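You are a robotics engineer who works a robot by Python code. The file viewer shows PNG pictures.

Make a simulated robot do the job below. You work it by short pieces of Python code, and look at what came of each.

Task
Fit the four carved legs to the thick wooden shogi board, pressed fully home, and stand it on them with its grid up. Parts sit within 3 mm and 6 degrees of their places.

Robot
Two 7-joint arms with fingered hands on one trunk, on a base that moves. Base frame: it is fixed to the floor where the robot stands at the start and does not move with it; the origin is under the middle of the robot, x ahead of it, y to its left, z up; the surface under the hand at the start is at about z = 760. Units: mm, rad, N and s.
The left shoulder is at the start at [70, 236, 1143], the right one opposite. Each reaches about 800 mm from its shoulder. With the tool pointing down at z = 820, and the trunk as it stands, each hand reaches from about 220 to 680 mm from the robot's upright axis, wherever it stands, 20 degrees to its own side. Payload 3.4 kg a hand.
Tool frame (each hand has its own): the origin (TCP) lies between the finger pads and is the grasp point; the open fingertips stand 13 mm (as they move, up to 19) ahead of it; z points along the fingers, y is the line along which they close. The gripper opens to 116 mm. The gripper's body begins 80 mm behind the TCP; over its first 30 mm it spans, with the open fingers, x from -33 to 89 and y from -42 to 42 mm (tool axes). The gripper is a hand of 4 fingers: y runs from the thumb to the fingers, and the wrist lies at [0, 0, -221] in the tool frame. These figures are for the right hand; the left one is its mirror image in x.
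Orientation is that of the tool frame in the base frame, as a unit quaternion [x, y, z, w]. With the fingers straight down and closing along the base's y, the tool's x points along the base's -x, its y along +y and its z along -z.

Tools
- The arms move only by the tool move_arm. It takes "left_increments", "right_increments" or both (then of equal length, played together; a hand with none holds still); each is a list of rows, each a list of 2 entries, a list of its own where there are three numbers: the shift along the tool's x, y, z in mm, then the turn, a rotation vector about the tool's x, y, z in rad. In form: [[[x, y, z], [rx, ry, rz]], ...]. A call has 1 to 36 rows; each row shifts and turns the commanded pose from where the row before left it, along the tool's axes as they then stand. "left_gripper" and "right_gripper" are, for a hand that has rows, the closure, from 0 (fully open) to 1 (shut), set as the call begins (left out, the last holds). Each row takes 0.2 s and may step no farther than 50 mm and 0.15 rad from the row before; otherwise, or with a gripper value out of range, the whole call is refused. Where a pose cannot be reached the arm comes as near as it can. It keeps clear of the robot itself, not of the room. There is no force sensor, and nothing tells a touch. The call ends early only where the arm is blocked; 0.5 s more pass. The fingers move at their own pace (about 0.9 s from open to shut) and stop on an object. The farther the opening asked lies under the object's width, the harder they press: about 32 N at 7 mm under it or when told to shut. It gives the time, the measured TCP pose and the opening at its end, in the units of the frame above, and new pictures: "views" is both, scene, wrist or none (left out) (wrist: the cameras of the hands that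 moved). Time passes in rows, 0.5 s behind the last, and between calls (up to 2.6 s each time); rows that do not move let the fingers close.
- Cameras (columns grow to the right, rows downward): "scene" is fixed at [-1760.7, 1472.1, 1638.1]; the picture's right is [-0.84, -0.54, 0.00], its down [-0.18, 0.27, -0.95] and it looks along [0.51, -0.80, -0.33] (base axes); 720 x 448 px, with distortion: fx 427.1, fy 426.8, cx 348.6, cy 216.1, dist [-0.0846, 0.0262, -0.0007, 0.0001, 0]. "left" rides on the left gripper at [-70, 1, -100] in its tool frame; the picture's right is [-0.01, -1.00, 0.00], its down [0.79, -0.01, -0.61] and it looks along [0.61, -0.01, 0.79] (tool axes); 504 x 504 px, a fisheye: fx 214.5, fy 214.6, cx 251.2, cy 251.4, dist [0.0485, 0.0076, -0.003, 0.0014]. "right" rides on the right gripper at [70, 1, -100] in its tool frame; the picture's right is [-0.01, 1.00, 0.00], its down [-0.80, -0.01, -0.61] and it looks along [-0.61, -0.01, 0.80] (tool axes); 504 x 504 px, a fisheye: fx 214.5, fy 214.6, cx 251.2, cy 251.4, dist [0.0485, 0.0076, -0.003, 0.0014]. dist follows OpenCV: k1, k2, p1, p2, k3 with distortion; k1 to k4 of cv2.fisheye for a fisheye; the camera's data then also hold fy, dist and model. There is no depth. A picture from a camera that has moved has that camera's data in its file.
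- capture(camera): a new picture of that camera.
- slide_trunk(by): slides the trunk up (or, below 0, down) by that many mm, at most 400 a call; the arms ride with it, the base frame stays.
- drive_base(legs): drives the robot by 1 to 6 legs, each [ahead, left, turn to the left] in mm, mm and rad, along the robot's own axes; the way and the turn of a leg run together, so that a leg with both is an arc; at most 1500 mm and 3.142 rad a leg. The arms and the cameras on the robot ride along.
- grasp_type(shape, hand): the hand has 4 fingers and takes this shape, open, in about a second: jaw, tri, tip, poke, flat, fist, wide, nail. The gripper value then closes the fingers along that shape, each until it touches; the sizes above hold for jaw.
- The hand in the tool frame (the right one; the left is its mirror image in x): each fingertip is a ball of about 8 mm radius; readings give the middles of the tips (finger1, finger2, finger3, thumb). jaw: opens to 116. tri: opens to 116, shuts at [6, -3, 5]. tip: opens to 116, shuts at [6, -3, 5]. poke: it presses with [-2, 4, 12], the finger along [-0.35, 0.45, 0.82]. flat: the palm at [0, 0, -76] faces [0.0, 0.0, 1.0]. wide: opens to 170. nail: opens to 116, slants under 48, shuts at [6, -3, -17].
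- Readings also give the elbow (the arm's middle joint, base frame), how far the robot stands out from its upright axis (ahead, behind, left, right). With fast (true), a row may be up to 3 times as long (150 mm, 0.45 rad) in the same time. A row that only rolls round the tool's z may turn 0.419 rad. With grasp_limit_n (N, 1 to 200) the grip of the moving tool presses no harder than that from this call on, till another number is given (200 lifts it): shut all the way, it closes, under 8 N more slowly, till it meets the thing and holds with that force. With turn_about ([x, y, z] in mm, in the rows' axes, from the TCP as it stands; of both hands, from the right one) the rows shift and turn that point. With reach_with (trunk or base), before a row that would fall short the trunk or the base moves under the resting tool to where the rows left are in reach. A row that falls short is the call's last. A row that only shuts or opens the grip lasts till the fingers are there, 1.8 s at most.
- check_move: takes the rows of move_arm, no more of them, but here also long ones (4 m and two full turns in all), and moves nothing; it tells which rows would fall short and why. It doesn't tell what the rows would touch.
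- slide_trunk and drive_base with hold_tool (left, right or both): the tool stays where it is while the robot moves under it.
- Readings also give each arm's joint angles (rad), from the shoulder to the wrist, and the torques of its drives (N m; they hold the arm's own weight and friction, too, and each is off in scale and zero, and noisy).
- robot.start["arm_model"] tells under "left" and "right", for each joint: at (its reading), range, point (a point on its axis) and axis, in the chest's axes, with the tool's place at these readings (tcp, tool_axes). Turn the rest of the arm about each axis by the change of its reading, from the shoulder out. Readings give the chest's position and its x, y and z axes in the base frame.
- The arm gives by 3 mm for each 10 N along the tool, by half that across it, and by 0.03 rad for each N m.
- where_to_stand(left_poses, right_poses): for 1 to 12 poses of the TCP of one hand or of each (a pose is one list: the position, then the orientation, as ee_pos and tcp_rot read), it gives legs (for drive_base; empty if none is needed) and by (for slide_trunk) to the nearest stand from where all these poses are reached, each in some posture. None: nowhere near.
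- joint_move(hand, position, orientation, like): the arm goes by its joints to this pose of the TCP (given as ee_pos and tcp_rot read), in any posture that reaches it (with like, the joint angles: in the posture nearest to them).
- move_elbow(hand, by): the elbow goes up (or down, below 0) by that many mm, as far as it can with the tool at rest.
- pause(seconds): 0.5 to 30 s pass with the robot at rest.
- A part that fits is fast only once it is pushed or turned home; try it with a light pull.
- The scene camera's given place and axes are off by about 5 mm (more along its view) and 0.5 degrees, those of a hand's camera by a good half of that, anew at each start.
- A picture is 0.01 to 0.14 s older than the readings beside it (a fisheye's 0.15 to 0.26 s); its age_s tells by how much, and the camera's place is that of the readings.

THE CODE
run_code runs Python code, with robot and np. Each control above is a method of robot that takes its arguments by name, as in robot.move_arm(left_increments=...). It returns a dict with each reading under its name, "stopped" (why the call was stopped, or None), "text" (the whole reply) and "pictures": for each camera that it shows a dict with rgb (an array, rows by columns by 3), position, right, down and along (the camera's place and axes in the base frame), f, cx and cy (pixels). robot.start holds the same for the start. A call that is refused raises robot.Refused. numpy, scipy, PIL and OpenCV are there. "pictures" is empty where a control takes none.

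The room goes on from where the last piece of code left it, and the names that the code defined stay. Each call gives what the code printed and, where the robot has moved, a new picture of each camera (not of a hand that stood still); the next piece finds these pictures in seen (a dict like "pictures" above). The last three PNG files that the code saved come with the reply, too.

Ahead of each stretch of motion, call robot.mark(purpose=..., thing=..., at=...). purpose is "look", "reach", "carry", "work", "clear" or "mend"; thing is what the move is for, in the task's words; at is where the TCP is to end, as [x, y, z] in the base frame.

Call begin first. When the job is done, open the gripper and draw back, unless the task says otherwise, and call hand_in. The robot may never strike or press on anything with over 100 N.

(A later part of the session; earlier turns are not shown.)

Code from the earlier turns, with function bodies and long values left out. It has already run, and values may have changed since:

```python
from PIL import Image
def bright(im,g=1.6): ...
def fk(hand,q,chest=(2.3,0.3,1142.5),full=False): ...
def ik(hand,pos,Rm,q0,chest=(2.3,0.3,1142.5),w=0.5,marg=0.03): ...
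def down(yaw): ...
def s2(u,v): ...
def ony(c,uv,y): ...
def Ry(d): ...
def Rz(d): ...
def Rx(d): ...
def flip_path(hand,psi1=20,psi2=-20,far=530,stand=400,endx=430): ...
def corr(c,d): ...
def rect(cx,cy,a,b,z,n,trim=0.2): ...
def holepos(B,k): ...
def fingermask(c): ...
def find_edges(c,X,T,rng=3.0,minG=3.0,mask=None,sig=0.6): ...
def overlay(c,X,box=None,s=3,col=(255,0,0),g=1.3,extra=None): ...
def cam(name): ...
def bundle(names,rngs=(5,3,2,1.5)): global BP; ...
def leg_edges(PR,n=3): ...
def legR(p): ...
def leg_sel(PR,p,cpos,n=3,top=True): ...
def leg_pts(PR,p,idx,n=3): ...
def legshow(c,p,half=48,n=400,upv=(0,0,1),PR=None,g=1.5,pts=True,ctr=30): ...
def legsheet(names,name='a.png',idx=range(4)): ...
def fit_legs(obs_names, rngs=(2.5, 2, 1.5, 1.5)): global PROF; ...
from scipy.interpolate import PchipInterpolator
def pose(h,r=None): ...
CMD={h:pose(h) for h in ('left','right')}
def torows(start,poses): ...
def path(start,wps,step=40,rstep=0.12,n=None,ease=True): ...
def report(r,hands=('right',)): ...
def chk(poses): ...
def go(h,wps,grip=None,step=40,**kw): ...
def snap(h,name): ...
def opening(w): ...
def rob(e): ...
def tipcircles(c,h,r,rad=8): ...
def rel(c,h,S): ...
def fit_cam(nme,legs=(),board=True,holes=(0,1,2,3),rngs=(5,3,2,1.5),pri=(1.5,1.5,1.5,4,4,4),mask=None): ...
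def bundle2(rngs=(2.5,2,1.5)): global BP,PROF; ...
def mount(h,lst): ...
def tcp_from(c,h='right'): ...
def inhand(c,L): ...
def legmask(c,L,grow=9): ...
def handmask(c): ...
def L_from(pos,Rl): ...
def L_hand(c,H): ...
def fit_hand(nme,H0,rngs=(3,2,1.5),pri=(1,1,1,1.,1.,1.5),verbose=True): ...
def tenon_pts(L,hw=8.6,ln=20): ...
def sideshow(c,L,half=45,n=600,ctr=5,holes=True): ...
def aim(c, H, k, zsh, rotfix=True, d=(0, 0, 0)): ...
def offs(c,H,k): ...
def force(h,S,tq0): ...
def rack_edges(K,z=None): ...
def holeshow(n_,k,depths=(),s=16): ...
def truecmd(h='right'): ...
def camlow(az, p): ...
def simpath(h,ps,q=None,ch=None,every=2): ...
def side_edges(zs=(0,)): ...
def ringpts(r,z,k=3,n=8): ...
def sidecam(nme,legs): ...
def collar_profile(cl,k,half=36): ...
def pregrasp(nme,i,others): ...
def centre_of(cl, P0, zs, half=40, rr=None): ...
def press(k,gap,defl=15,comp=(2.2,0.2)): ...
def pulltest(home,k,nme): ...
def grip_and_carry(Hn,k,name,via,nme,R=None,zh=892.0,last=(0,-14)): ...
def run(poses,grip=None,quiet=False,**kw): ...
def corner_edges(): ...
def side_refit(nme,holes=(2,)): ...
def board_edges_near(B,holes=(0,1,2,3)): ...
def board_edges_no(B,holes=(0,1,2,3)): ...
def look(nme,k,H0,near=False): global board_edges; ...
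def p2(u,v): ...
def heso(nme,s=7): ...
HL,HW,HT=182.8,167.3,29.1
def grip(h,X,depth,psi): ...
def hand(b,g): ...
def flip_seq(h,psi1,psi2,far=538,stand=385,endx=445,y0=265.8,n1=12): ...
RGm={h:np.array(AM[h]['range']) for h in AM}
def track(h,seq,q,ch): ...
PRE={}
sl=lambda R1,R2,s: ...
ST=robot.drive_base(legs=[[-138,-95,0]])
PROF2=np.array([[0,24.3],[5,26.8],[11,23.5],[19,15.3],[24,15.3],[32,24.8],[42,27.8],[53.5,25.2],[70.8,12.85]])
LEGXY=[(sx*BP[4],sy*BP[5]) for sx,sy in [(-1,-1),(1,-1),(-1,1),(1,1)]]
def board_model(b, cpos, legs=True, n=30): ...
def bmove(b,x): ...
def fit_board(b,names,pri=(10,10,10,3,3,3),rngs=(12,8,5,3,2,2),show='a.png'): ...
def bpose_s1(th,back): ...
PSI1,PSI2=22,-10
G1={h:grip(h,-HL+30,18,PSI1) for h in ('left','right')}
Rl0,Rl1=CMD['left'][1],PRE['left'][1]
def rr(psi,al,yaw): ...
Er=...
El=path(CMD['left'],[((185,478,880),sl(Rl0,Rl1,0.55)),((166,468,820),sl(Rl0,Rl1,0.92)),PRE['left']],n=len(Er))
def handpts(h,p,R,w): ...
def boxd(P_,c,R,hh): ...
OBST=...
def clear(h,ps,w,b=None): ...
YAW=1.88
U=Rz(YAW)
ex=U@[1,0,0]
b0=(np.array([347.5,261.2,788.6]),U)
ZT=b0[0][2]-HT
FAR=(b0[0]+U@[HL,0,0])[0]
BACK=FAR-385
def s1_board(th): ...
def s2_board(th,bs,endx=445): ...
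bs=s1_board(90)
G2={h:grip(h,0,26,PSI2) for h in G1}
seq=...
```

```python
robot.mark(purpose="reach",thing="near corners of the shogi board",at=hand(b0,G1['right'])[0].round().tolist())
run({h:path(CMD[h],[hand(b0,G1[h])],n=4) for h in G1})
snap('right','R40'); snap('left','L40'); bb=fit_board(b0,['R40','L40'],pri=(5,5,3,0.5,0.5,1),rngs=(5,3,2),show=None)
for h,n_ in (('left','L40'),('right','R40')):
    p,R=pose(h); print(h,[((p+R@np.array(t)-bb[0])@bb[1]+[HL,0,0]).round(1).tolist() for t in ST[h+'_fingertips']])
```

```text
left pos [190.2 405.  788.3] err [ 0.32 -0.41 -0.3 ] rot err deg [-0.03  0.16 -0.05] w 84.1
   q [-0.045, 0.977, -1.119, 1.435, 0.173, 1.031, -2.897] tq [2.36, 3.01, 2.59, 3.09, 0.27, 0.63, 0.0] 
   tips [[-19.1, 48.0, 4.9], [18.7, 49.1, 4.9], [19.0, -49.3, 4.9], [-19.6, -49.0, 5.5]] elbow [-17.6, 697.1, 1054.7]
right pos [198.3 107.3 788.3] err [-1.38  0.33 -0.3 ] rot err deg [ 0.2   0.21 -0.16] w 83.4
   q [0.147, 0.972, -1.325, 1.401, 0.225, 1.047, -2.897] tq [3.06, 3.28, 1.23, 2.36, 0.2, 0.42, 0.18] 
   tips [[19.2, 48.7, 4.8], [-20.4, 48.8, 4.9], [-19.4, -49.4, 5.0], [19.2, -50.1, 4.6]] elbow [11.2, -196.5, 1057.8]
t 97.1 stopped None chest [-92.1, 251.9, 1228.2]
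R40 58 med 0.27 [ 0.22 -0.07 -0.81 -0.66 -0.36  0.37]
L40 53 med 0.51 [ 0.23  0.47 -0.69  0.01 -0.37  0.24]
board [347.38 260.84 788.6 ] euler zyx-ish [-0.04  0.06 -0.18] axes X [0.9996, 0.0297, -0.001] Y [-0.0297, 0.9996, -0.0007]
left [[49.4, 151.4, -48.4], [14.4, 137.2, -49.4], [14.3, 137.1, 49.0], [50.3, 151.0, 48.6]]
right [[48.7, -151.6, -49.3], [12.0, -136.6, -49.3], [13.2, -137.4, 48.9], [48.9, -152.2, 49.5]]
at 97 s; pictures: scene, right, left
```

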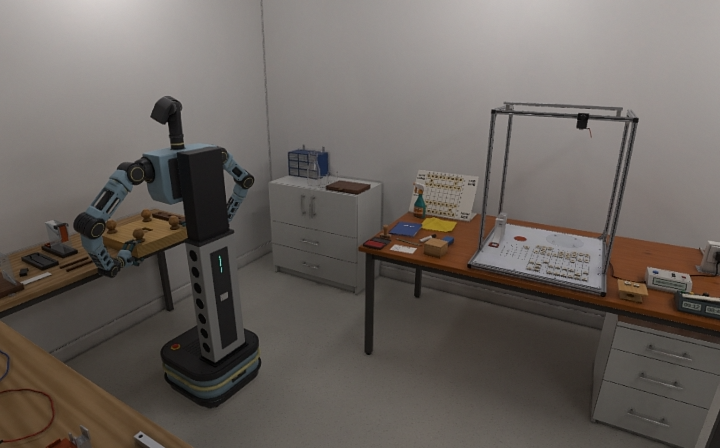

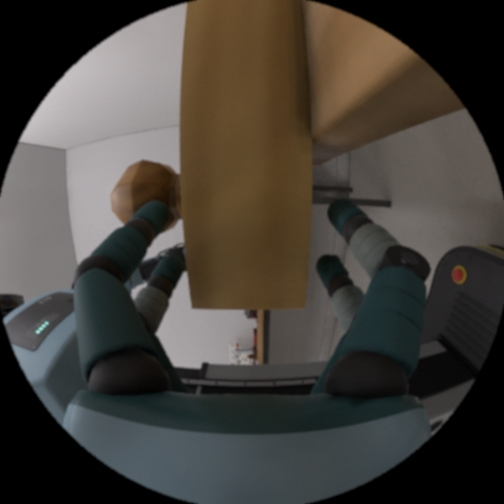

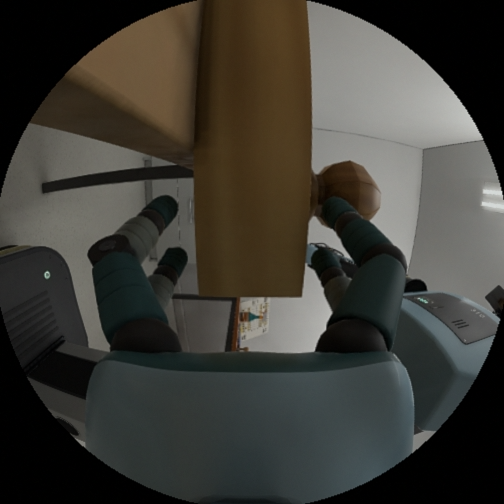

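```python
TQF={h:ST[h+'_joint torques'] for h in G1}
run({h:[CMD[h]] for h in G1},1.0)
def s1_board(th):
    s=min(1,th/72); return bpose_s1(th,BACK*(0.6*s*s*(3-2*s)+0.4*np.sin(s*np.pi/2)**3))
sh={'left':np.array([-26,488,1228.]),'right':np.array([-25,16,1228.])}
print([[round(np.linalg.norm((lambda g:g[0]-221*g[1][:,2])(hand(s1_board(th),G1[h]))-sh[h])) for th in range(30,80,6)] for h in G1])
robot.mark(purpose="work",thing="tip the shogi board up on its far end",at=hand(s1_board(90),G1['right'])[0].round().tolist())
run({h:[hand(s1_board(th),G1[h]) for th in (1,2.5,4.5,7)] for h in G1})
for h in G1: print(h,'force by hand',force(h,ST,TQF[h]))
snap('right','R41'); snap('left','L41'); bb=fit_board(s1_board(7),['R41','L41'],pri=(5,5,5,1,2,1),rngs=(6,4,3,2),show=None)
```

```text
left pos [190.5 404.5 788.8] err [ 0.62 -0.91  0.2 ] rot err deg [-0.03  0.16 -0.05] w 51.4
   q [-0.045, 0.979, -1.119, 1.438, 0.173, 1.028, -2.897] tq [1.48, 3.69, 1.76, 1.65, 0.14, 0.24, -0.02] 
   tips [[-18.8, 32.9, 4.5], [19.1, 32.9, 4.9], [18.9, -33.7, 4.2], [-19.3, -34.6, 3.4]] elbow [-17.6, 697.1, 1054.7]
right pos [198.8 107.7 788.3] err [-0.88  0.73 -0.3 ] rot err deg [ 0.2   0.21 -0.16] w 51.6
   q [0.148, 0.972, -1.325, 1.403, 0.223, 1.044, -2.897] tq [2.49, 4.75, 0.74, 1.86, 0.19, 0.32, 0.15] 
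   tips [[19.3, 33.8, 4.9], [-18.9, 32.8, 4.5], [-18.6, -33.8, 5.4], [18.7, -34.5, 4.3]] elbow [11.2, -196.5, 1057.8]
t 99.1 stopped None chest [-92.1, 251.8, 1228.3]
[[304, 282, 267, 260, 262, 274, 297, 329, 368], [313, 293, 279, 274, 277, 289, 312, 344, 383]]
left pos [195.6 405.2 828.1] err [ 2.18 -0.32 -1.18] rot err deg [ 0.16 -0.05 -0.17] w 51.2
   q [-0.037, 1.145, -1.136, 1.679, 0.251, 0.895, -2.815] tq [2.19, 4.07, 2.3, 5.56, -0.03, 2.24, 0.17] 
   tips [[-19.3, 34.7, 4.7], [19.7, 34.4, 4.6], [19.1, -32.5, 3.6], [-19.2, -32.7, 4.3]] elbow [-15.9, 726.3, 1091.8]
right pos [204.6 109.2 827. ] err [ 1.39  2.12 -2.28] rot err deg [-0.25  0.09 -0.03] w 51.4
   q [0.197, 1.134, -1.356, 1.649, 0.269, 0.902, -2.791] tq [4.85, 4.71, 4.46, 4.84, 1.42, 2.05, 0.27] 
   tips [[18.8, 33.6, 4.7], [-19.7, 33.9, 5.2], [-19.0, -33.2, 3.4], [18.2, -33.3, 3.1]] elbow [9.7, -221.6, 1091.2]
t 100.5 stopped None chest [-89.1, 251.3, 1231.0]
left force by hand [-5.32  2.69 11.69  0.92  0.63 -0.11]
right force by hand [-2.71 -3.01 15.69 -1.3   0.31 -1.76]
R41 51 med 0.24 [ 0.25 -0.07 -0.25 -0.5  -0.53  0.55]
L41 62 med 0.24 [ 0.36  0.41 -0.21  0.07 -0.65  0.5 ]
board [352.74 260.14 808.58] euler zyx-ish [-0.01 -0.47 -0.08] axes X [0.993, 0.0311, -0.1138] Y [-0.0314, 0.9995, -0.0005]
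at 101 s; pictures: scene, right, left
```

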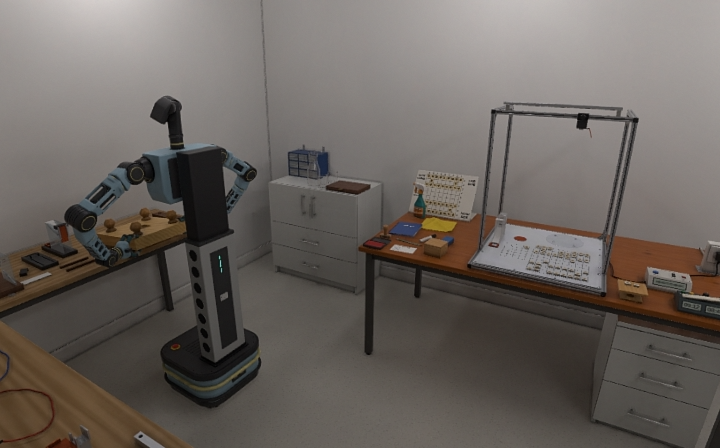

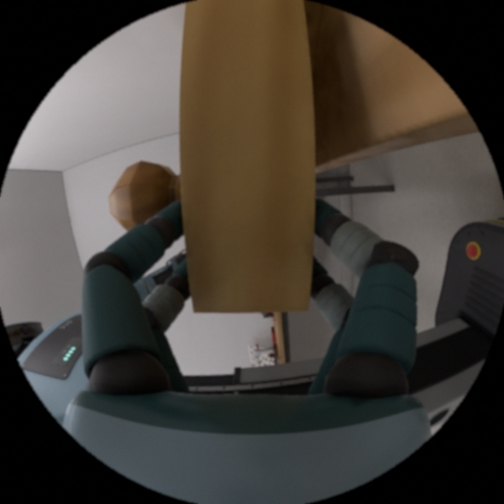

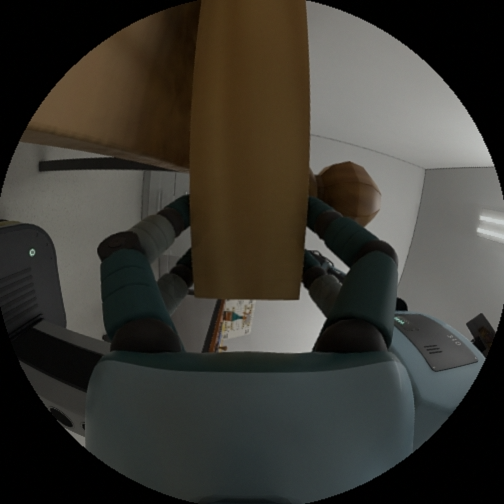

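```python
ths=[9]+list(np.arange(12,46,3.0))+[47]
seq={h:[hand(s1_board(th),G1[h]) for th in ths] for h in G1}
r=robot.check_move(**{h+'_increments':torows(CMD[h],seq[h]) for h in G1}); print(r['text'].split('\n')[0])
if 'every row' in r['text']:
    run(seq)
    snap('right','R42'); snap('left','L42'); bb=fit_board(s1_board(47),['R42','L42'],pri=(5,5,5,1,2,1),rngs=(6,4,3,2),show=None)
    print('pivot',bb[0]+bb[1]@[HL,0,-HT],'plan',s1_board(47)[0]+s1_board(47)[1]@[HL,0,-HT])
    for h in G1:
        p,R=pose(h); print(h,[((p+R@np.array(t)-bb[0])@bb[1]+[HL,0,0]).round(1).tolist() for t in ST[h+'_fingertips']])
```

```text
every row is in reach
left pos [ 220.9  405.7 1021.8] err [ 2.22 -0.65 -2.99] rot err deg [ 0.32 -0.09 -0.25] w 51.2
   q [0.047, 1.901, -0.827, 2.417, 0.4, 0.59, -1.806] tq [4.13, 3.9, 5.32, 4.17, 1.08, 2.06, 0.31] 
   tips [[-19.3, 34.7, 4.7], [19.7, 34.4, 4.6], [19.1, -32.5, 3.6], [-19.2, -32.7, 4.3]] elbow [-6.5, 752.9, 1299.2]
right pos [ 230.4  109.3 1023.4] err [ 1.93  1.39 -1.39] rot err deg [-0.26 -0.04  0.09] w 51.4
   q [0.403, 1.738, -1.061, 2.37, -0.01, 0.565, -1.4] tq [5.09, 3.86, 5.88, 4.52, 2.28, 1.54, 0.38] 
   tips [[18.8, 33.6, 4.7], [-19.7, 33.9, 5.2], [-19.0, -33.2, 3.4], [18.2, -33.3, 3.1]] elbow [-18.9, -259.9, 1252.9]
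t 103.9 stopped None chest [-88.9, 251.1, 1230.7]
R42 48 med 0.34 [ 0.    0.09  0.05  0.11 -0.15  0.96]
L42 59 med 0.3 [-0.06  0.21  0.01  0.2  -0.38  1.07]
board [331.57 259.64 910.3 ] euler zyx-ish [ 0.03 -1.   -0.11] axes X [0.6943, 0.0214, -0.7194] Y [-0.0309, 0.9995, -0.0001]
pivot [437.56 262.91 758.59] plan [431.06 263.94 759.5 ]
left [[48.0, 152.5, -33.9], [11.8, 137.9, -33.1], [13.1, 138.7, 33.8], [48.8, 152.5, 33.5]]
right [[46.6, -150.0, -31.4], [11.1, -135.1, -31.2], [12.2, -136.7, 35.9], [46.6, -150.9, 35.5]]
at 104 s; pictures: scene, right, left
```

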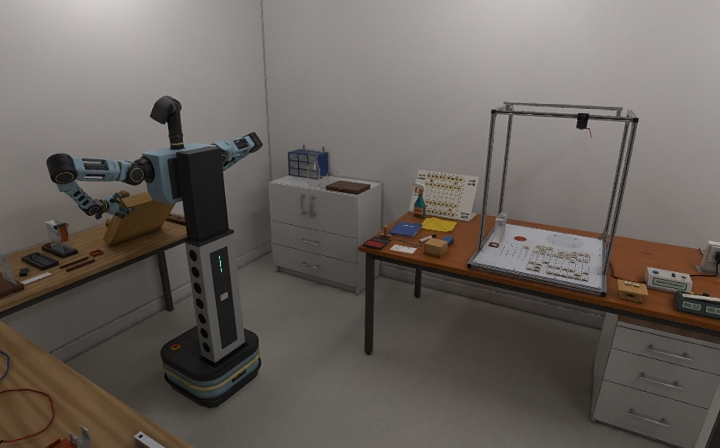

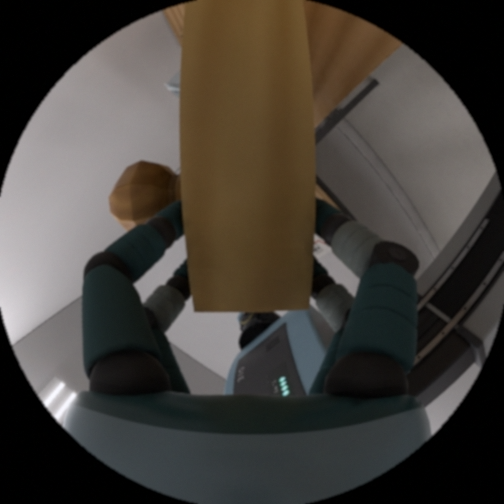

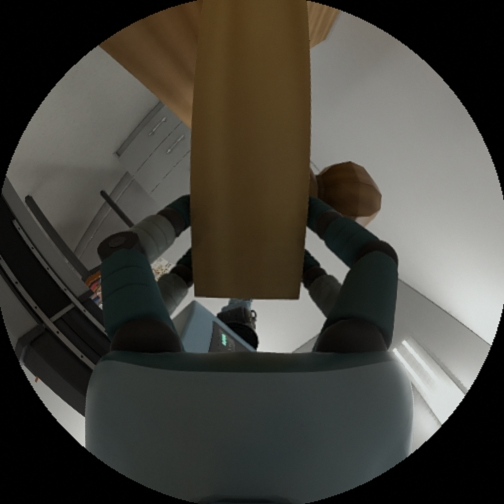

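```python
ths=[48.5]+list(np.arange(51,76,3.0))+[77,78]
def up_(g,dz): return g[0]+[0,0,dz],g[1]
seq={h:[up_(hand(s1_board(th),G1[h]),np.interp(th,[47,54,70,78],[0,2.5,2.5,1.5])) for th in ths] for h in G1}
r=robot.check_move(**{h+'_increments':torows(CMD[h],seq[h]) for h in G1}); print(r['text'].split('\n')[0])
def boardlook(tag,b,pri=(5,5,5,1,2,1)):
    snap('right','R'+tag); snap('left','L'+tag); bb=fit_board(b,['R'+tag,'L'+tag],pri=pri,rngs=(8,5,3,2),show=None)
    for h in G1:
        p,R=pose(h); print(h,[((p+R@np.array(t)-bb[0])@bb[1]).round(1).tolist() for t in ST[h+'_fingertips']])
    Image.fromarray(np.hstack([overlay(cam(n_),board_model(bb,cam(n_)['position'])[0]@bb[1].T+bb[0],(20,0,484,420),2,g=1.4) for n_ in ('R'+tag,'L'+tag)])).save('a.png'); return bb
if 'every row' in r['text']:
    run(seq); bb=boardlook('43',s1_board(78))
    print('pivot',bb[0]+bb[1]@[HL,0,-HT],'plan',s1_board(78)[0]+s1_board(78)[1]@[HL,0,-HT])
```

```text
every row is in reach
left pos [ 341.6  408.9 1094. ] err [ 2.71 -1.4  -1.32] rot err deg [ 0.09  0.12 -0.31] w 51.3
   q [-0.524, 2.215, 0.068, 1.995, 0.435, 0.874, -0.808] tq [8.32, 2.01, 7.93, -3.0, 2.3, 1.36, 0.12] 
   tips [[-19.3, 34.7, 4.7], [19.7, 34.4, 4.6], [19.1, -32.5, 3.6], [-19.2, -32.7, 4.3]] elbow [88.1, 706.1, 1358.4]
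right pos [ 350.1  113.6 1095.7] err [1.41 1.74 0.38] rot err deg [-0.1   0.11  0.08] w 51.4
   q [0.677, 1.204, -0.703, 1.923, -0.773, 1.047, 0.138] tq [9.13, 3.39, 9.42, 1.26, 2.3, -0.66, 0.23] 
   tips [[18.8, 33.6, 4.7], [-19.7, 33.9, 5.2], [-18.8, -32.6, 5.6], [18.2, -33.3, 3.1]] elbow [65.7, -234.5, 1156.1]
t 106.8 stopped None chest [-86.4, 251.4, 1228.9]
R43 46 med 0.31 [ 0.59 -0.42  0.61 -0.26 -0.67  0.85]
L43 61 med 0.26 [ 0.39  0.26  0.67  0.55 -1.17  0.93]
board [379.18 260.46 942.29] euler zyx-ish [-0.16 -0.52  0.13] axes X [0.2167, 0.0046, -0.9762] Y [-0.0351, 0.9994, -0.0031]
left [[-136.3, 152.4, -33.5], [-172.5, 137.8, -32.9], [-171.5, 138.4, 34.0], [-135.8, 152.2, 33.9]]
right [[-137.9, -148.8, -34.1], [-173.4, -134.0, -34.0], [-171.7, -134.1, 32.5], [-138.3, -150.2, 32.8]]
pivot [390.4  260.28 757.53] plan [385.08 262.43 759.5 ]
at 107 s; pictures: scene, right, left, a.png
```

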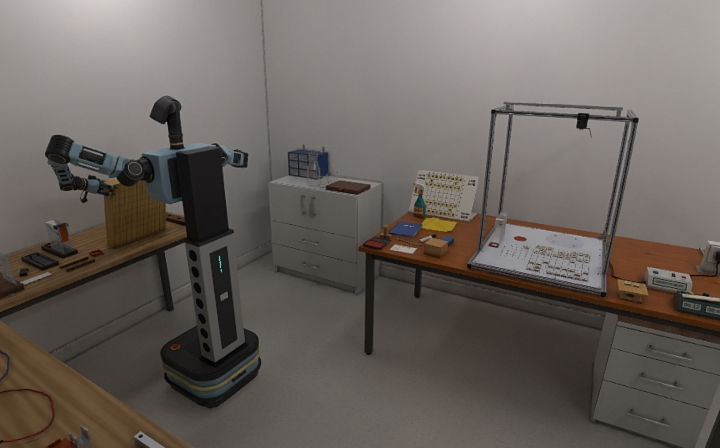

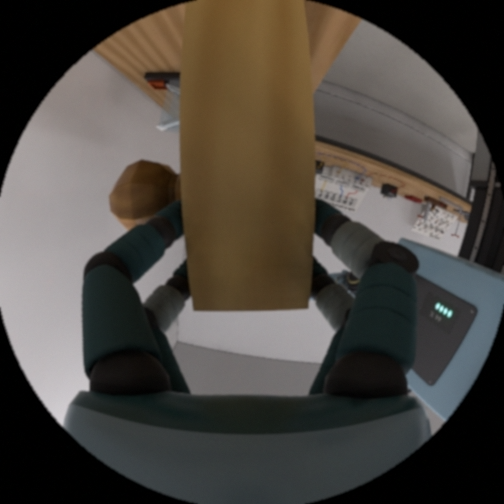

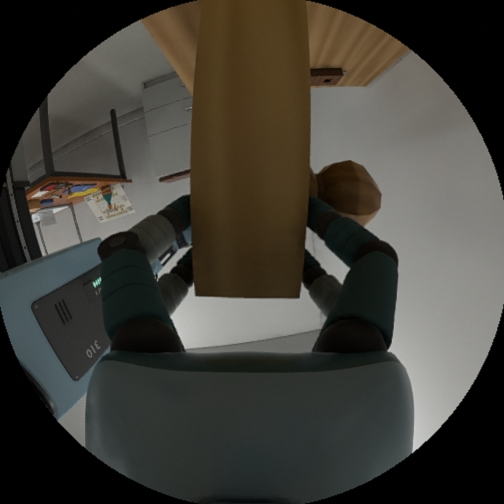

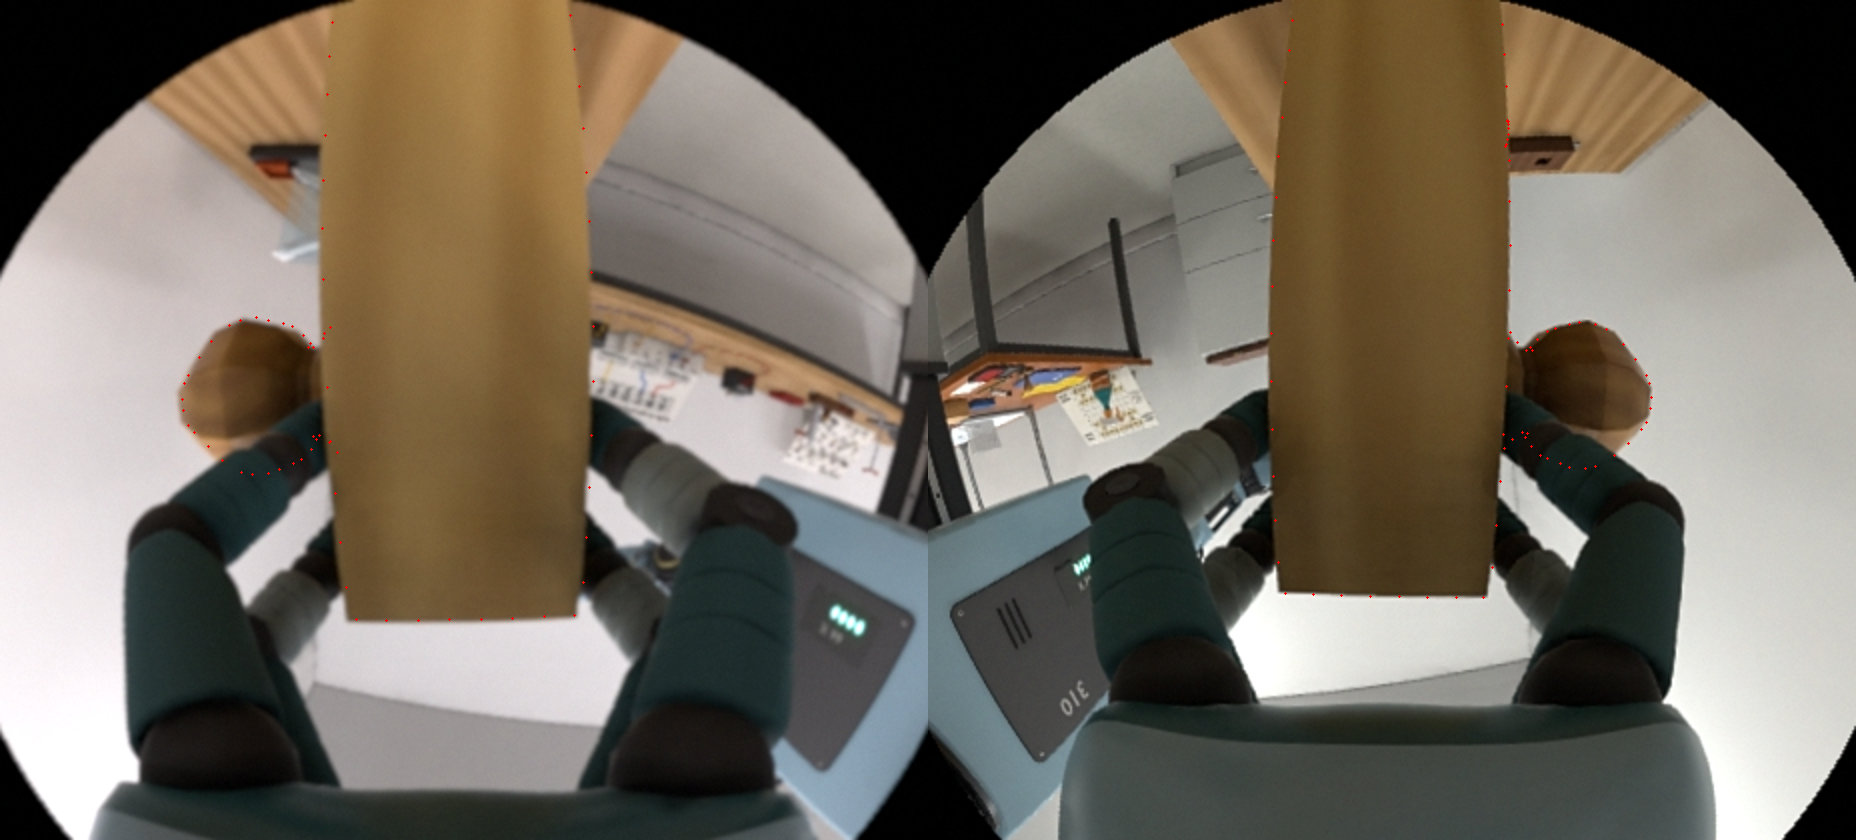

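```python
BACK2=FAR-390.0
ths=[79.5,82,84.5,86.5,88,89.3,90]
seq={h:[up_(hand(bpose_s1(th,np.interp(th,[78,86],[BACK,BACK2])),G1[h]),np.interp(th,[78,84,90],[1.5,0,-1])) for th in ths] for h in G1}
run(seq); bs=bpose_s1(90,BACK2); bb=boardlook('44',bs); print('plan',bs[0])
```

```text
left pos [ 414.7  412.1 1096.4] err [ 0.44 -0.67  2.3 ] rot err deg [-0.15  0.36 -0.47] w 51.3
   q [-0.874, 2.368, 0.351, 1.566, 0.436, 1.098, -0.494] tq [8.44, 0.62, 5.4, -3.69, 0.77, 0.46, -0.03] 
   tips [[-19.3, 34.7, 4.7], [19.7, 34.4, 4.6], [19.1, -32.5, 3.6], [-19.2, -32.7, 4.3]] elbow [152.5, 671.9, 1337.8]
right pos [ 424.1  115.2 1097.1] err [0.04 0.87 3.  ] rot err deg [0.14 0.44 0.08] w 51.4
   q [0.953, 0.883, -0.822, 1.47, -0.864, 1.316, 0.326] tq [9.24, 2.37, 6.08, 0.72, -0.18, -0.79, 0.07] 
   tips [[18.8, 33.6, 4.7], [-19.7, 33.9, 5.2], [-18.8, -32.6, 5.6], [18.2, -33.3, 3.1]] elbow [140.4, -181.7, 1130.0]
t 108.8 stopped None chest [-89.7, 251.8, 1227.8]
R44 46 med 0.3 [ 0.89 -0.78  0.63 -0.68 -0.74 -0.47]
L44 62 med 0.25 [ 0.87  0.53  0.88  0.9  -1.38 -0.63]
board [419.44 261.97 939.76] euler zyx-ish [-0.43  0.01  0.34] axes X [-0.0002, -0.0076, -1.0] Y [-0.0388, 0.9992, -0.0075]
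left [[-138.3, 152.5, -33.8], [-174.5, 137.8, -33.5], [-173.9, 138.0, 33.5], [-138.2, 151.9, 33.6]]
right [[-137.3, -150.4, -34.9], [-172.9, -135.8, -34.8], [-171.5, -136.1, 31.6], [-137.9, -151.9, 32.0]]
plan [419.16 263.55 942.3 ]
at 109 s; pictures: scene, right, left, a.png
```

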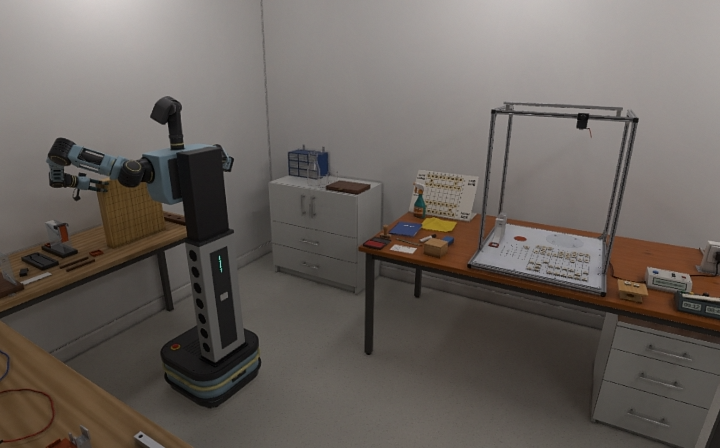

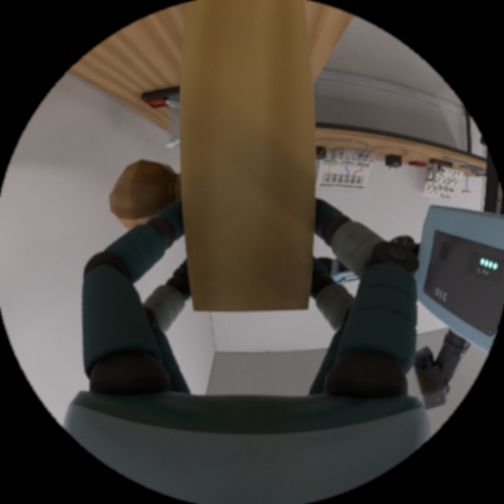

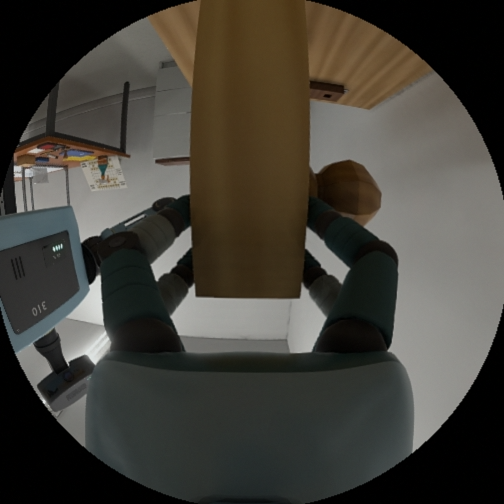

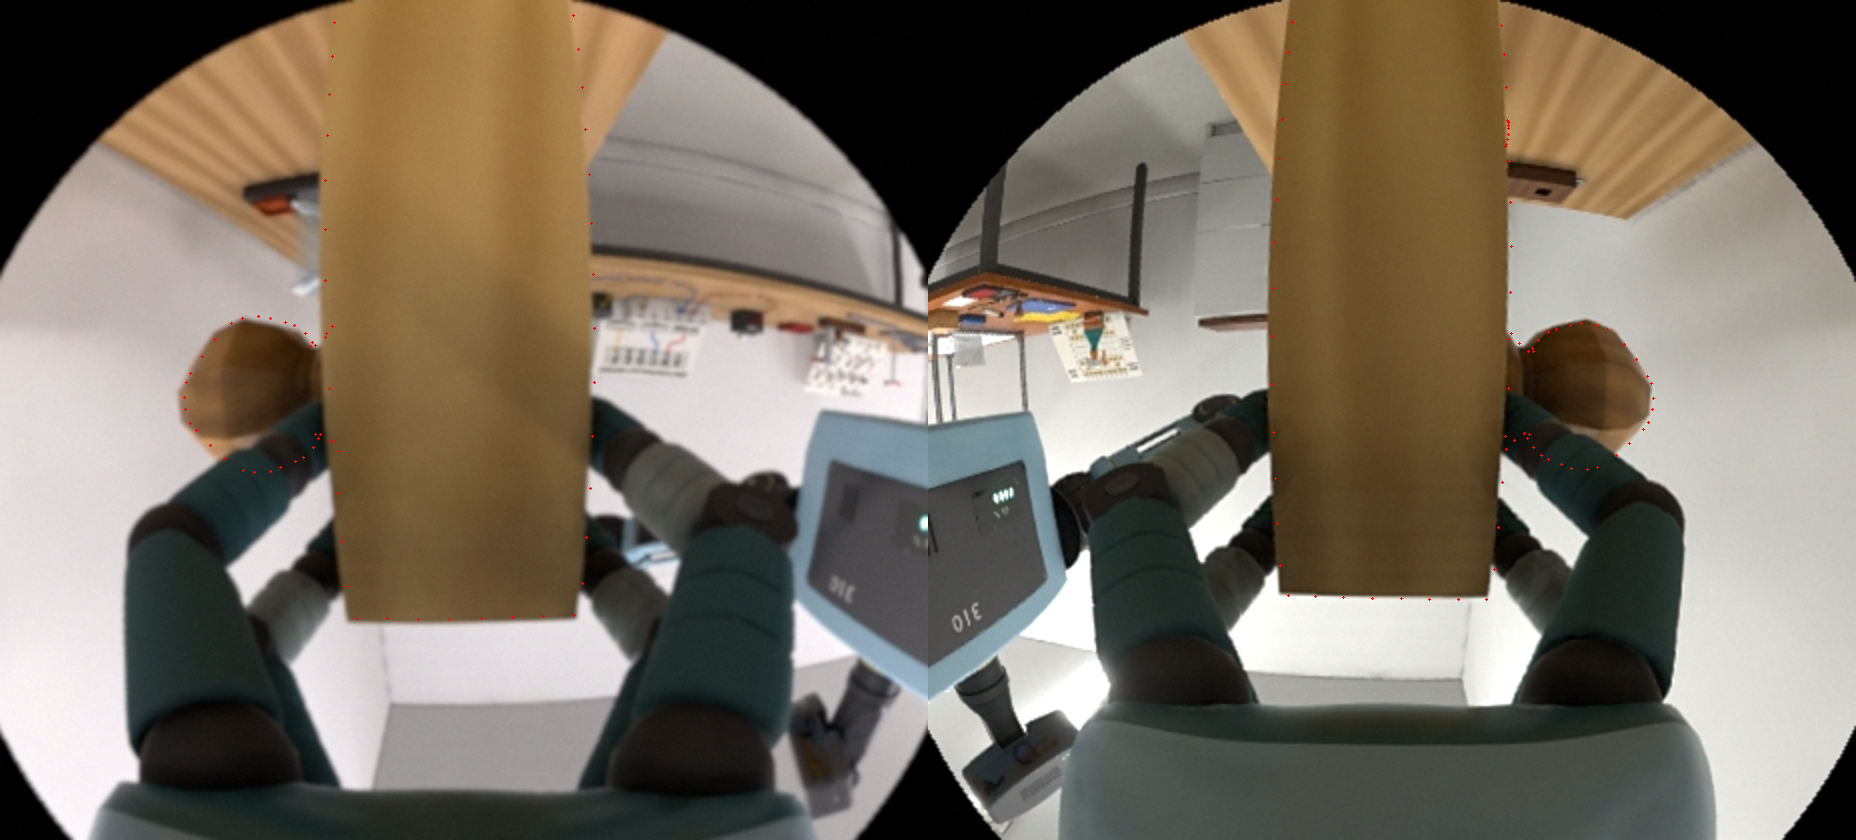

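```python
YAW=2.1; U=Rz(YAW); ex=U@[1,0,0]; ey=U@[0,1,0]; bs=(np.array([419.4,262.2,ZT+HL]),U@Ry(90))
PSI2=-12; G2={h:grip(h,0,27,PSI2) for h in G1}
Rel={}
for h in G1:
    Rel[h]=[CMD[h]]+path(CMD[h],[hand(bs,grip(h,-HL+31,2,PSI1-4)),hand(bs,grip(h,-HL+36,-8,PSI2))],20,0.13,n=7)
    dn=[(Rel[h][-1][0]-[0,0,dz],Rel[h][-1][1]) for dz in np.arange(0,148,7)]; ap=path(dn[-1],[hand(bs,G2[h])],8)
    print(h,'rel',clear(h,Rel[h],84,bs),'\n  down',clear(h,dn,84,bs),'\n  in',clear(h,ap,84,bs),max(np.linalg.norm(r[1]) for r in torows(CMD[h],Rel[h])))
ENDX=450; ZF=ZT+70.8+HT
def s2_board(th):
    s=(th-90)/90; z=PchipInterpolator([90,100,118,140,160,180],[ZT+HL+14,ZT+HL+18,ZT+HL+17,ZT+HL+5,ZT+163,ZF+22])(th)
    c=bs[0]+ex*(ENDX-bs[0][0])*s*s; return np.array([c[0],c[1],float(z)]),U@Ry(th)
BPTS=np.array([[sx*HL,sy*HW,sz*HT] for sx in(-1,1) for sy in(-1,1) for sz in(-1,1)]+[[x+sx*r*1.05,y,HT+hh] for x,y in LEGXY for hh,r in PROF2 for sx in(-1,1)])
print('lowest point over table',[round((BPTS@s2_board(t)[1].T+s2_board(t)[0])[:,2].min()-ZT) for t in range(90,181,6)])
bF=(s2_board(180)[0]-[0,0,22],s2_board(180)[1])
for h in G1: print(h,clear(h,[hand(s2_board(t),G2[h]) for t in range(90,181,5)]+[hand(bF,G2[h])],56),clear(h,[hand(bF,G2[h])],80,bF))
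r=chk(Rel)
for h in G1:
    q=simpath(h,Rel[h],every=9); ch=np.array(ST['chest position'])-[0,0,147]
    print(track(h,[hand(bs,G2[h])]+[hand(s2_board(t),G2[h]) for t in range(90,181,15)]+[hand(bF,G2[h])],q,ch)[::2])
```

```text
left rel {'table': 217.8, 'device': 91.9, 'rack': 502.7, 'tray': 200.8, 'board': 12.0, 'legs': 10.1} 
  down {'table': 70.8, 'device': 30.1, 'rack': 448.5, 'tray': 53.8, 'board': 12.4, 'legs': 22.3} 
  in {'table': 70.9, 'device': 30.1, 'rack': 415.3, 'tray': 53.9, 'board': 12.4, 'legs': 73.5} 0.10313
right rel {'table': 217.8, 'device': 460.5, 'rack': 192.1, 'tray': 466.9, 'board': 11.6, 'legs': 8.5} 
  down {'table': 70.8, 'device': 452.9, 'rack': 45.7, 'tray': 405.3, 'board': 12.4, 'legs': 22.3} 
  in {'table': 70.9, 'device': 418.0, 'rack': 46.3, 'tray': 373.1, 'board': 12.4, 'legs': 73.5} 0.10609
lowest point over table [14, 15, 16, 18, 21, 26, 25, 23, 22, 21, 21, 21, 22, 22, 22, 22]
left {'table': 34.0, 'device': 30.2, 'rack': 393.8, 'tray': 39.2} {'table': 27.4, 'device': 41.1, 'rack': 392.9, 'tray': 39.2, 'board': 10.4, 'legs': 73.5}
right {'table': 34.0, 'device': 419.4, 'rack': 28.3, 'tray': 344.5} {'table': 27.4, 'device': 422.2, 'rack': 28.3, 'tray': 343.1, 'board': 10.4, 'legs': 73.5}
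left hand would fall short: row 7 (row 7: joint 1, 2 at its end (1 is at the shoulder); short by 2.0 mm and 0.052 rad; another posture of the arm reaches the last pose; with reach_with the robot looks for a place from which the rows are in reach)
left fingertips at the last pose, as now bent (base frame): [[380.0, 428.0, 1072.0], [379.0, 436.0, 1109.0], [446.0, 439.0, 1109.0], [447.0, 432.0, 1071.0]]
right fingertips at the last pose, as now bent (base frame): [[392.0, 94.0, 1071.0], [392.0, 87.0, 1109.0], [459.0, 89.0, 1108.0], [459.0, 96.0, 1071.0]]
0 [ 414.  413. 1094.] [-0.94  2.3   0.47  1.55  0.32  1.07 -0.42] 0.0 elbow [ 147.  682. 1321.] wrist [ 408.  618. 1177.] cam [ 410.  532. 1067.]
7 [ 413.  437. 1089.] [-1.12  2.54  0.1   1.45  1.12  1.64 -0.95] 20.0 elbow [ 193.  641. 1301.] wrist [ 386.  655. 1066.] cam [ 410.  521. 1000.]
[[  -1.12    2.54    0.18    1.51    1.11    1.53   -0.97   20.54  194.17  638.8  1155.33]
 [  -1.12    2.54    0.19    1.5     1.14    1.54   -0.7     5.79  194.32  638.52 1155.47]
 [  -1.12    2.49    0.22    1.54    1.15    1.43   -0.21    0.05  188.75  647.38 1152.95]
 [  -1.12    2.54    0.17    1.55    1.19    1.34    0.26    7.96  193.99  639.14 1155.16]
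 [  -1.12    2.54    0.15    1.6     1.2     1.19    0.47   34.91  193.74  639.62 1154.94]]
0 [ 424.  114. 1094.] [ 1.    0.91 -0.91  1.46 -0.81  1.28  0.29] 0.0 elbow [ 143. -187. 1143.] wrist [ 431.  -91. 1177.] cam [ 428.   -5. 1067.]
7 [ 426.   87. 1089.] [ 0.85  0.84 -1.    1.17 -0.18  1.42 -0.22] 0.0 elbow [ 139. -172. 1108.] wrist [ 434. -129. 1043.] cam [ 429.    4. 1000.]
[[   0.85    0.81   -1.02    1.24   -0.19    1.32   -0.22    0.    142.32 -165.84  956.27]
 [   0.87    0.88   -1.04    1.35   -0.13    1.22    0.04    0.    133.55 -180.52  967.62]
 [   0.88    0.95   -1.1     1.43   -0.1     1.08    0.53    0.    124.59 -192.37  977.06]
 [   0.91    0.94   -1.18    1.39   -0.14    1.02    1.02    0.    129.18 -189.23  977.48]
 [   0.88    0.84   -1.2     1.23   -0.2     1.06    1.22    0.    139.39 -170.9   959.91]]
at 109 s; pictures: scene
```

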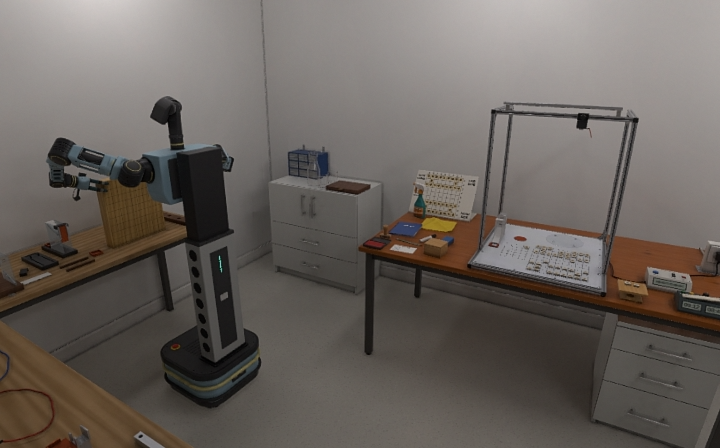

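```python
def rest_seq(h):
    return [hand(bs,grip(h,-HL+31,2,PSI1-4)),hand(bs,grip(h,-95,-6,5)),hand(bs,grip(h,-15,8,PSI2)),hand(bs,G2[h])]+[hand(s2_board(t),G2[h]) for t in range(90,181,15)]+[hand(bF,G2[h]),hand(bF,grip(h,-8,-25,PSI2))]
for D in (240,280,320):
    print('== trunk down',D)
    sq={h:[up_(CMD[h],D)]+[up_(g,D) for g in rest_seq(h)] for h in G1}
    print(robot.check_move(**{h+'_increments':torows(CMD[h],sq[h]) for h in G1})['text'].split('\nleft fingertips')[0])
    for h in G1:
        ch=np.array(ST['chest position']); q=np.array(ST[h+'_joint angles'])
        for dz in np.linspace(0,D,6): q,e=ik(h,*CMD[h],q,ch-[0,0,dz])
        tr=track(h,rest_seq(h),q,ch-[0,0,D]); mg=np.minimum(tr[:,:7]-RGm[h][:,0],RGm[h][:,1]-tr[:,:7]).min(0)
        print(h,'err',tr[:,7].max().round(1),'margins',mg,'q6 min',tr[:,5].min().round(2),'elbow z',tr[:,10].round())
```

```text
== trunk down 240
every row is in reach
left err 0.0 margins [0.03 0.25 1.78 0.84 1.98 0.61 2.19] q6 min 1.1 elbow z [1120. 1092. 1059. 1060. 1066. 1071. 1075. 1076. 1075. 1072. 1063. 1052. 1047.]
right err 0.0 margins [1.26 1.28 1.31 0.94 2.36 0.55 1.56] q6 min 0.94 elbow z [1025.  976.  913.  904.  907.  913.  918.  922.  924.  924.  919.  908.  910.]
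== trunk down 280
every row is in reach
left err 0.0 margins [0.15 0.29 1.69 0.82 2.02 0.62 2.09] q6 min 1.06 elbow z [1087. 1058. 1030. 1033. 1038. 1043. 1045. 1046. 1046. 1044. 1037. 1028. 1023.]
right err 0.0 margins [1.15 1.22 1.3  0.92 2.37 0.49 1.47] q6 min 0.93 elbow z [1008.  953.  889.  880.  883.  888.  893.  897.  899.  899.  896.  885.  887.]
== trunk down 320
every row is in reach
left err 0.0 margins [0.26 0.23 1.6  0.81 2.05 0.55 1.98] q6 min 1.02 elbow z [1055. 1025.  998. 1003. 1008. 1012. 1014. 1015. 1015. 1013. 1008. 1000.  995.]
right err 0.0 margins [1.05 1.13 1.28 0.91 2.39 0.42 1.38] q6 min 0.92 elbow z [993. 932. 864. 855. 858. 864. 868. 872. 874. 875. 872. 862. 863.]
at 109 s; pictures: scene
```

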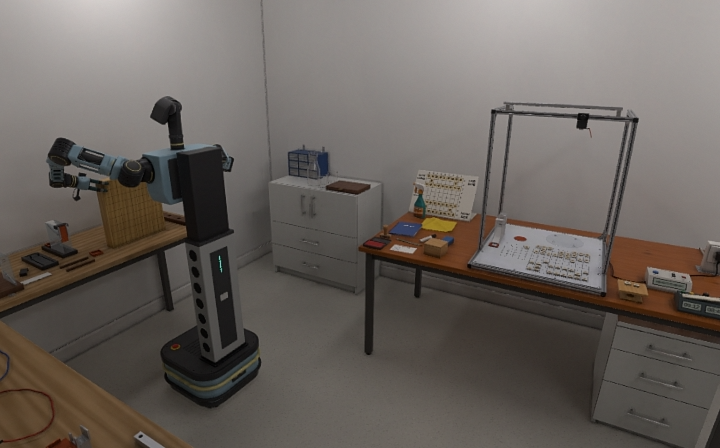

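```python
Rel={h:[CMD[h]]+path(CMD[h],[hand(bs,grip(h,-HL+32,-10,PSI1-3))],n=3) for h in G1}
r=robot.check_move(**{h+'_increments':torows(CMD[h],Rel[h]) for h in G1}); print(r['text'].split('\n')[0],[clear(h,Rel[h],84,bs) for h in G1])
if 'every row' in r['text']:
    robot.mark(purpose="reach",thing="middle of the standing board's sides",at=hand(bs,G2['right'])[0].round().tolist())
    r=run(Rel,opening(84))
    if not r.get('short'):
        ST=robot.slide_trunk(by=-300,hold_tool='both'); report(ST,list(G1)); print([l_ for l_ in ST['text'].split('\n') if 'short' in l_ or 'trunk' in l_])
        for h in G1: print(h,truecmd(h),CMD[h][0])
        bb=boardlook('45',bs,pri=(5,5,1,0.2,0.3,1))
```

```text
every row is in reach [{'table': 277.5, 'device': 133.8, 'rack': 502.7, 'tray': 260.7, 'board': 12.0, 'legs': 10.1}, {'table': 277.5, 'device': 460.5, 'rack': 251.5, 'tray': 466.9, 'board': 11.6, 'legs': 8.5}]
left pos [ 413.3  439.7 1092.4] err [ 0.4   0.32 -0.7 ] rot err deg [-0.    0.22  0.03] w 85.1
   q [-0.904, 2.304, 0.344, 1.517, 0.428, 1.173, -0.525] tq [8.6, 1.42, 5.16, -2.67, 0.87, 0.38, 0.05] 
   tips [[-19.3, 50.2, 4.7], [18.9, 50.4, 4.5], [19.2, -49.8, 4.8], [-19.2, -49.9, 5.2]] elbow [147.9, 681.7, 1324.9]
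right pos [ 426.9   83.8 1092.3] err [ 1.   -1.22 -0.8 ] rot err deg [-0.16  0.06  0.04] w 84.9
   q [0.916, 0.906, -0.784, 1.395, -0.801, 1.379, 0.232] tq [9.05, 1.48, 5.15, 2.52, 1.05, -0.21, 0.17] 
   tips [[19.4, 50.0, 5.3], [-18.7, 50.1, 5.4], [-18.6, -50.4, 4.4], [18.9, -50.2, 4.8]] elbow [135.8, -188.3, 1132.0]
t 111.9 stopped None chest [-89.5, 250.8, 1227.6]
left pos [ 411.9  440.8 1093.2] err [-1.    1.42  0.1 ] rot err deg [0.11 0.11 0.01] w 85.1
   q [-0.459, 2.491, 0.389, 1.176, 0.496, 1.518, 0.11] tq [7.09, 2.44, 4.9, -4.32, 1.13, -0.15, 0.05] 
   tips [[-19.3, 50.2, 4.7], [18.9, 50.4, 4.5], [19.2, -49.8, 4.8], [-19.2, -49.9, 5.2]] elbow [99.7, 644.0, 1122.1]
right pos [ 426.9   84.8 1093.8] err [ 1.   -0.22  0.7 ] rot err deg [-0.11  0.02  0.1 ] w 84.9
   q [1.655, 0.682, -0.77, 1.031, -0.813, 1.686, 0.75] tq [9.94, -2.19, 3.34, 2.23, 0.81, -0.47, 0.16] 
   tips [[19.4, 50.0, 5.3], [-18.7, 50.1, 5.4], [-18.6, -50.4, 4.4], [18.9, -50.2, 4.8]] elbow [199.2, -143.2, 970.1]
t 116.9 stopped None chest [-88.5, 251.4, 931.1]
['trunk travel left (down, up): [-436.0, 504.0]']
left [ 413.06  439.51 1092.92] [ 412.9   439.38 1093.1 ]
right [ 426.55   85.13 1092.87] [ 425.9    85.02 1093.1 ]
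R45 66 med 0.24 [ 0.29  0.37 -0.58  0.14 -0.21  1.03]
L45 74 med 0.21 [ 0.33  1.35 -0.22  1.1  -1.46  0.68]
board [418.58 262.61 941.49] euler zyx-ish [-0.06 -0.02 -0.13] axes X [0.0003, -0.001, -1.0] Y [-0.0344, 0.9994, -0.001]
left [[-132.2, 179.9, -50.7], [-168.4, 167.6, -50.8], [-168.3, 167.4, 49.4], [-131.9, 179.7, 49.4]]
right [[-132.1, -179.7, -47.8], [-168.1, -167.1, -47.9], [-168.2, -167.7, 52.6], [-132.7, -179.6, 52.4]]
at 117 s; pictures: scene, right, left, a.png
```

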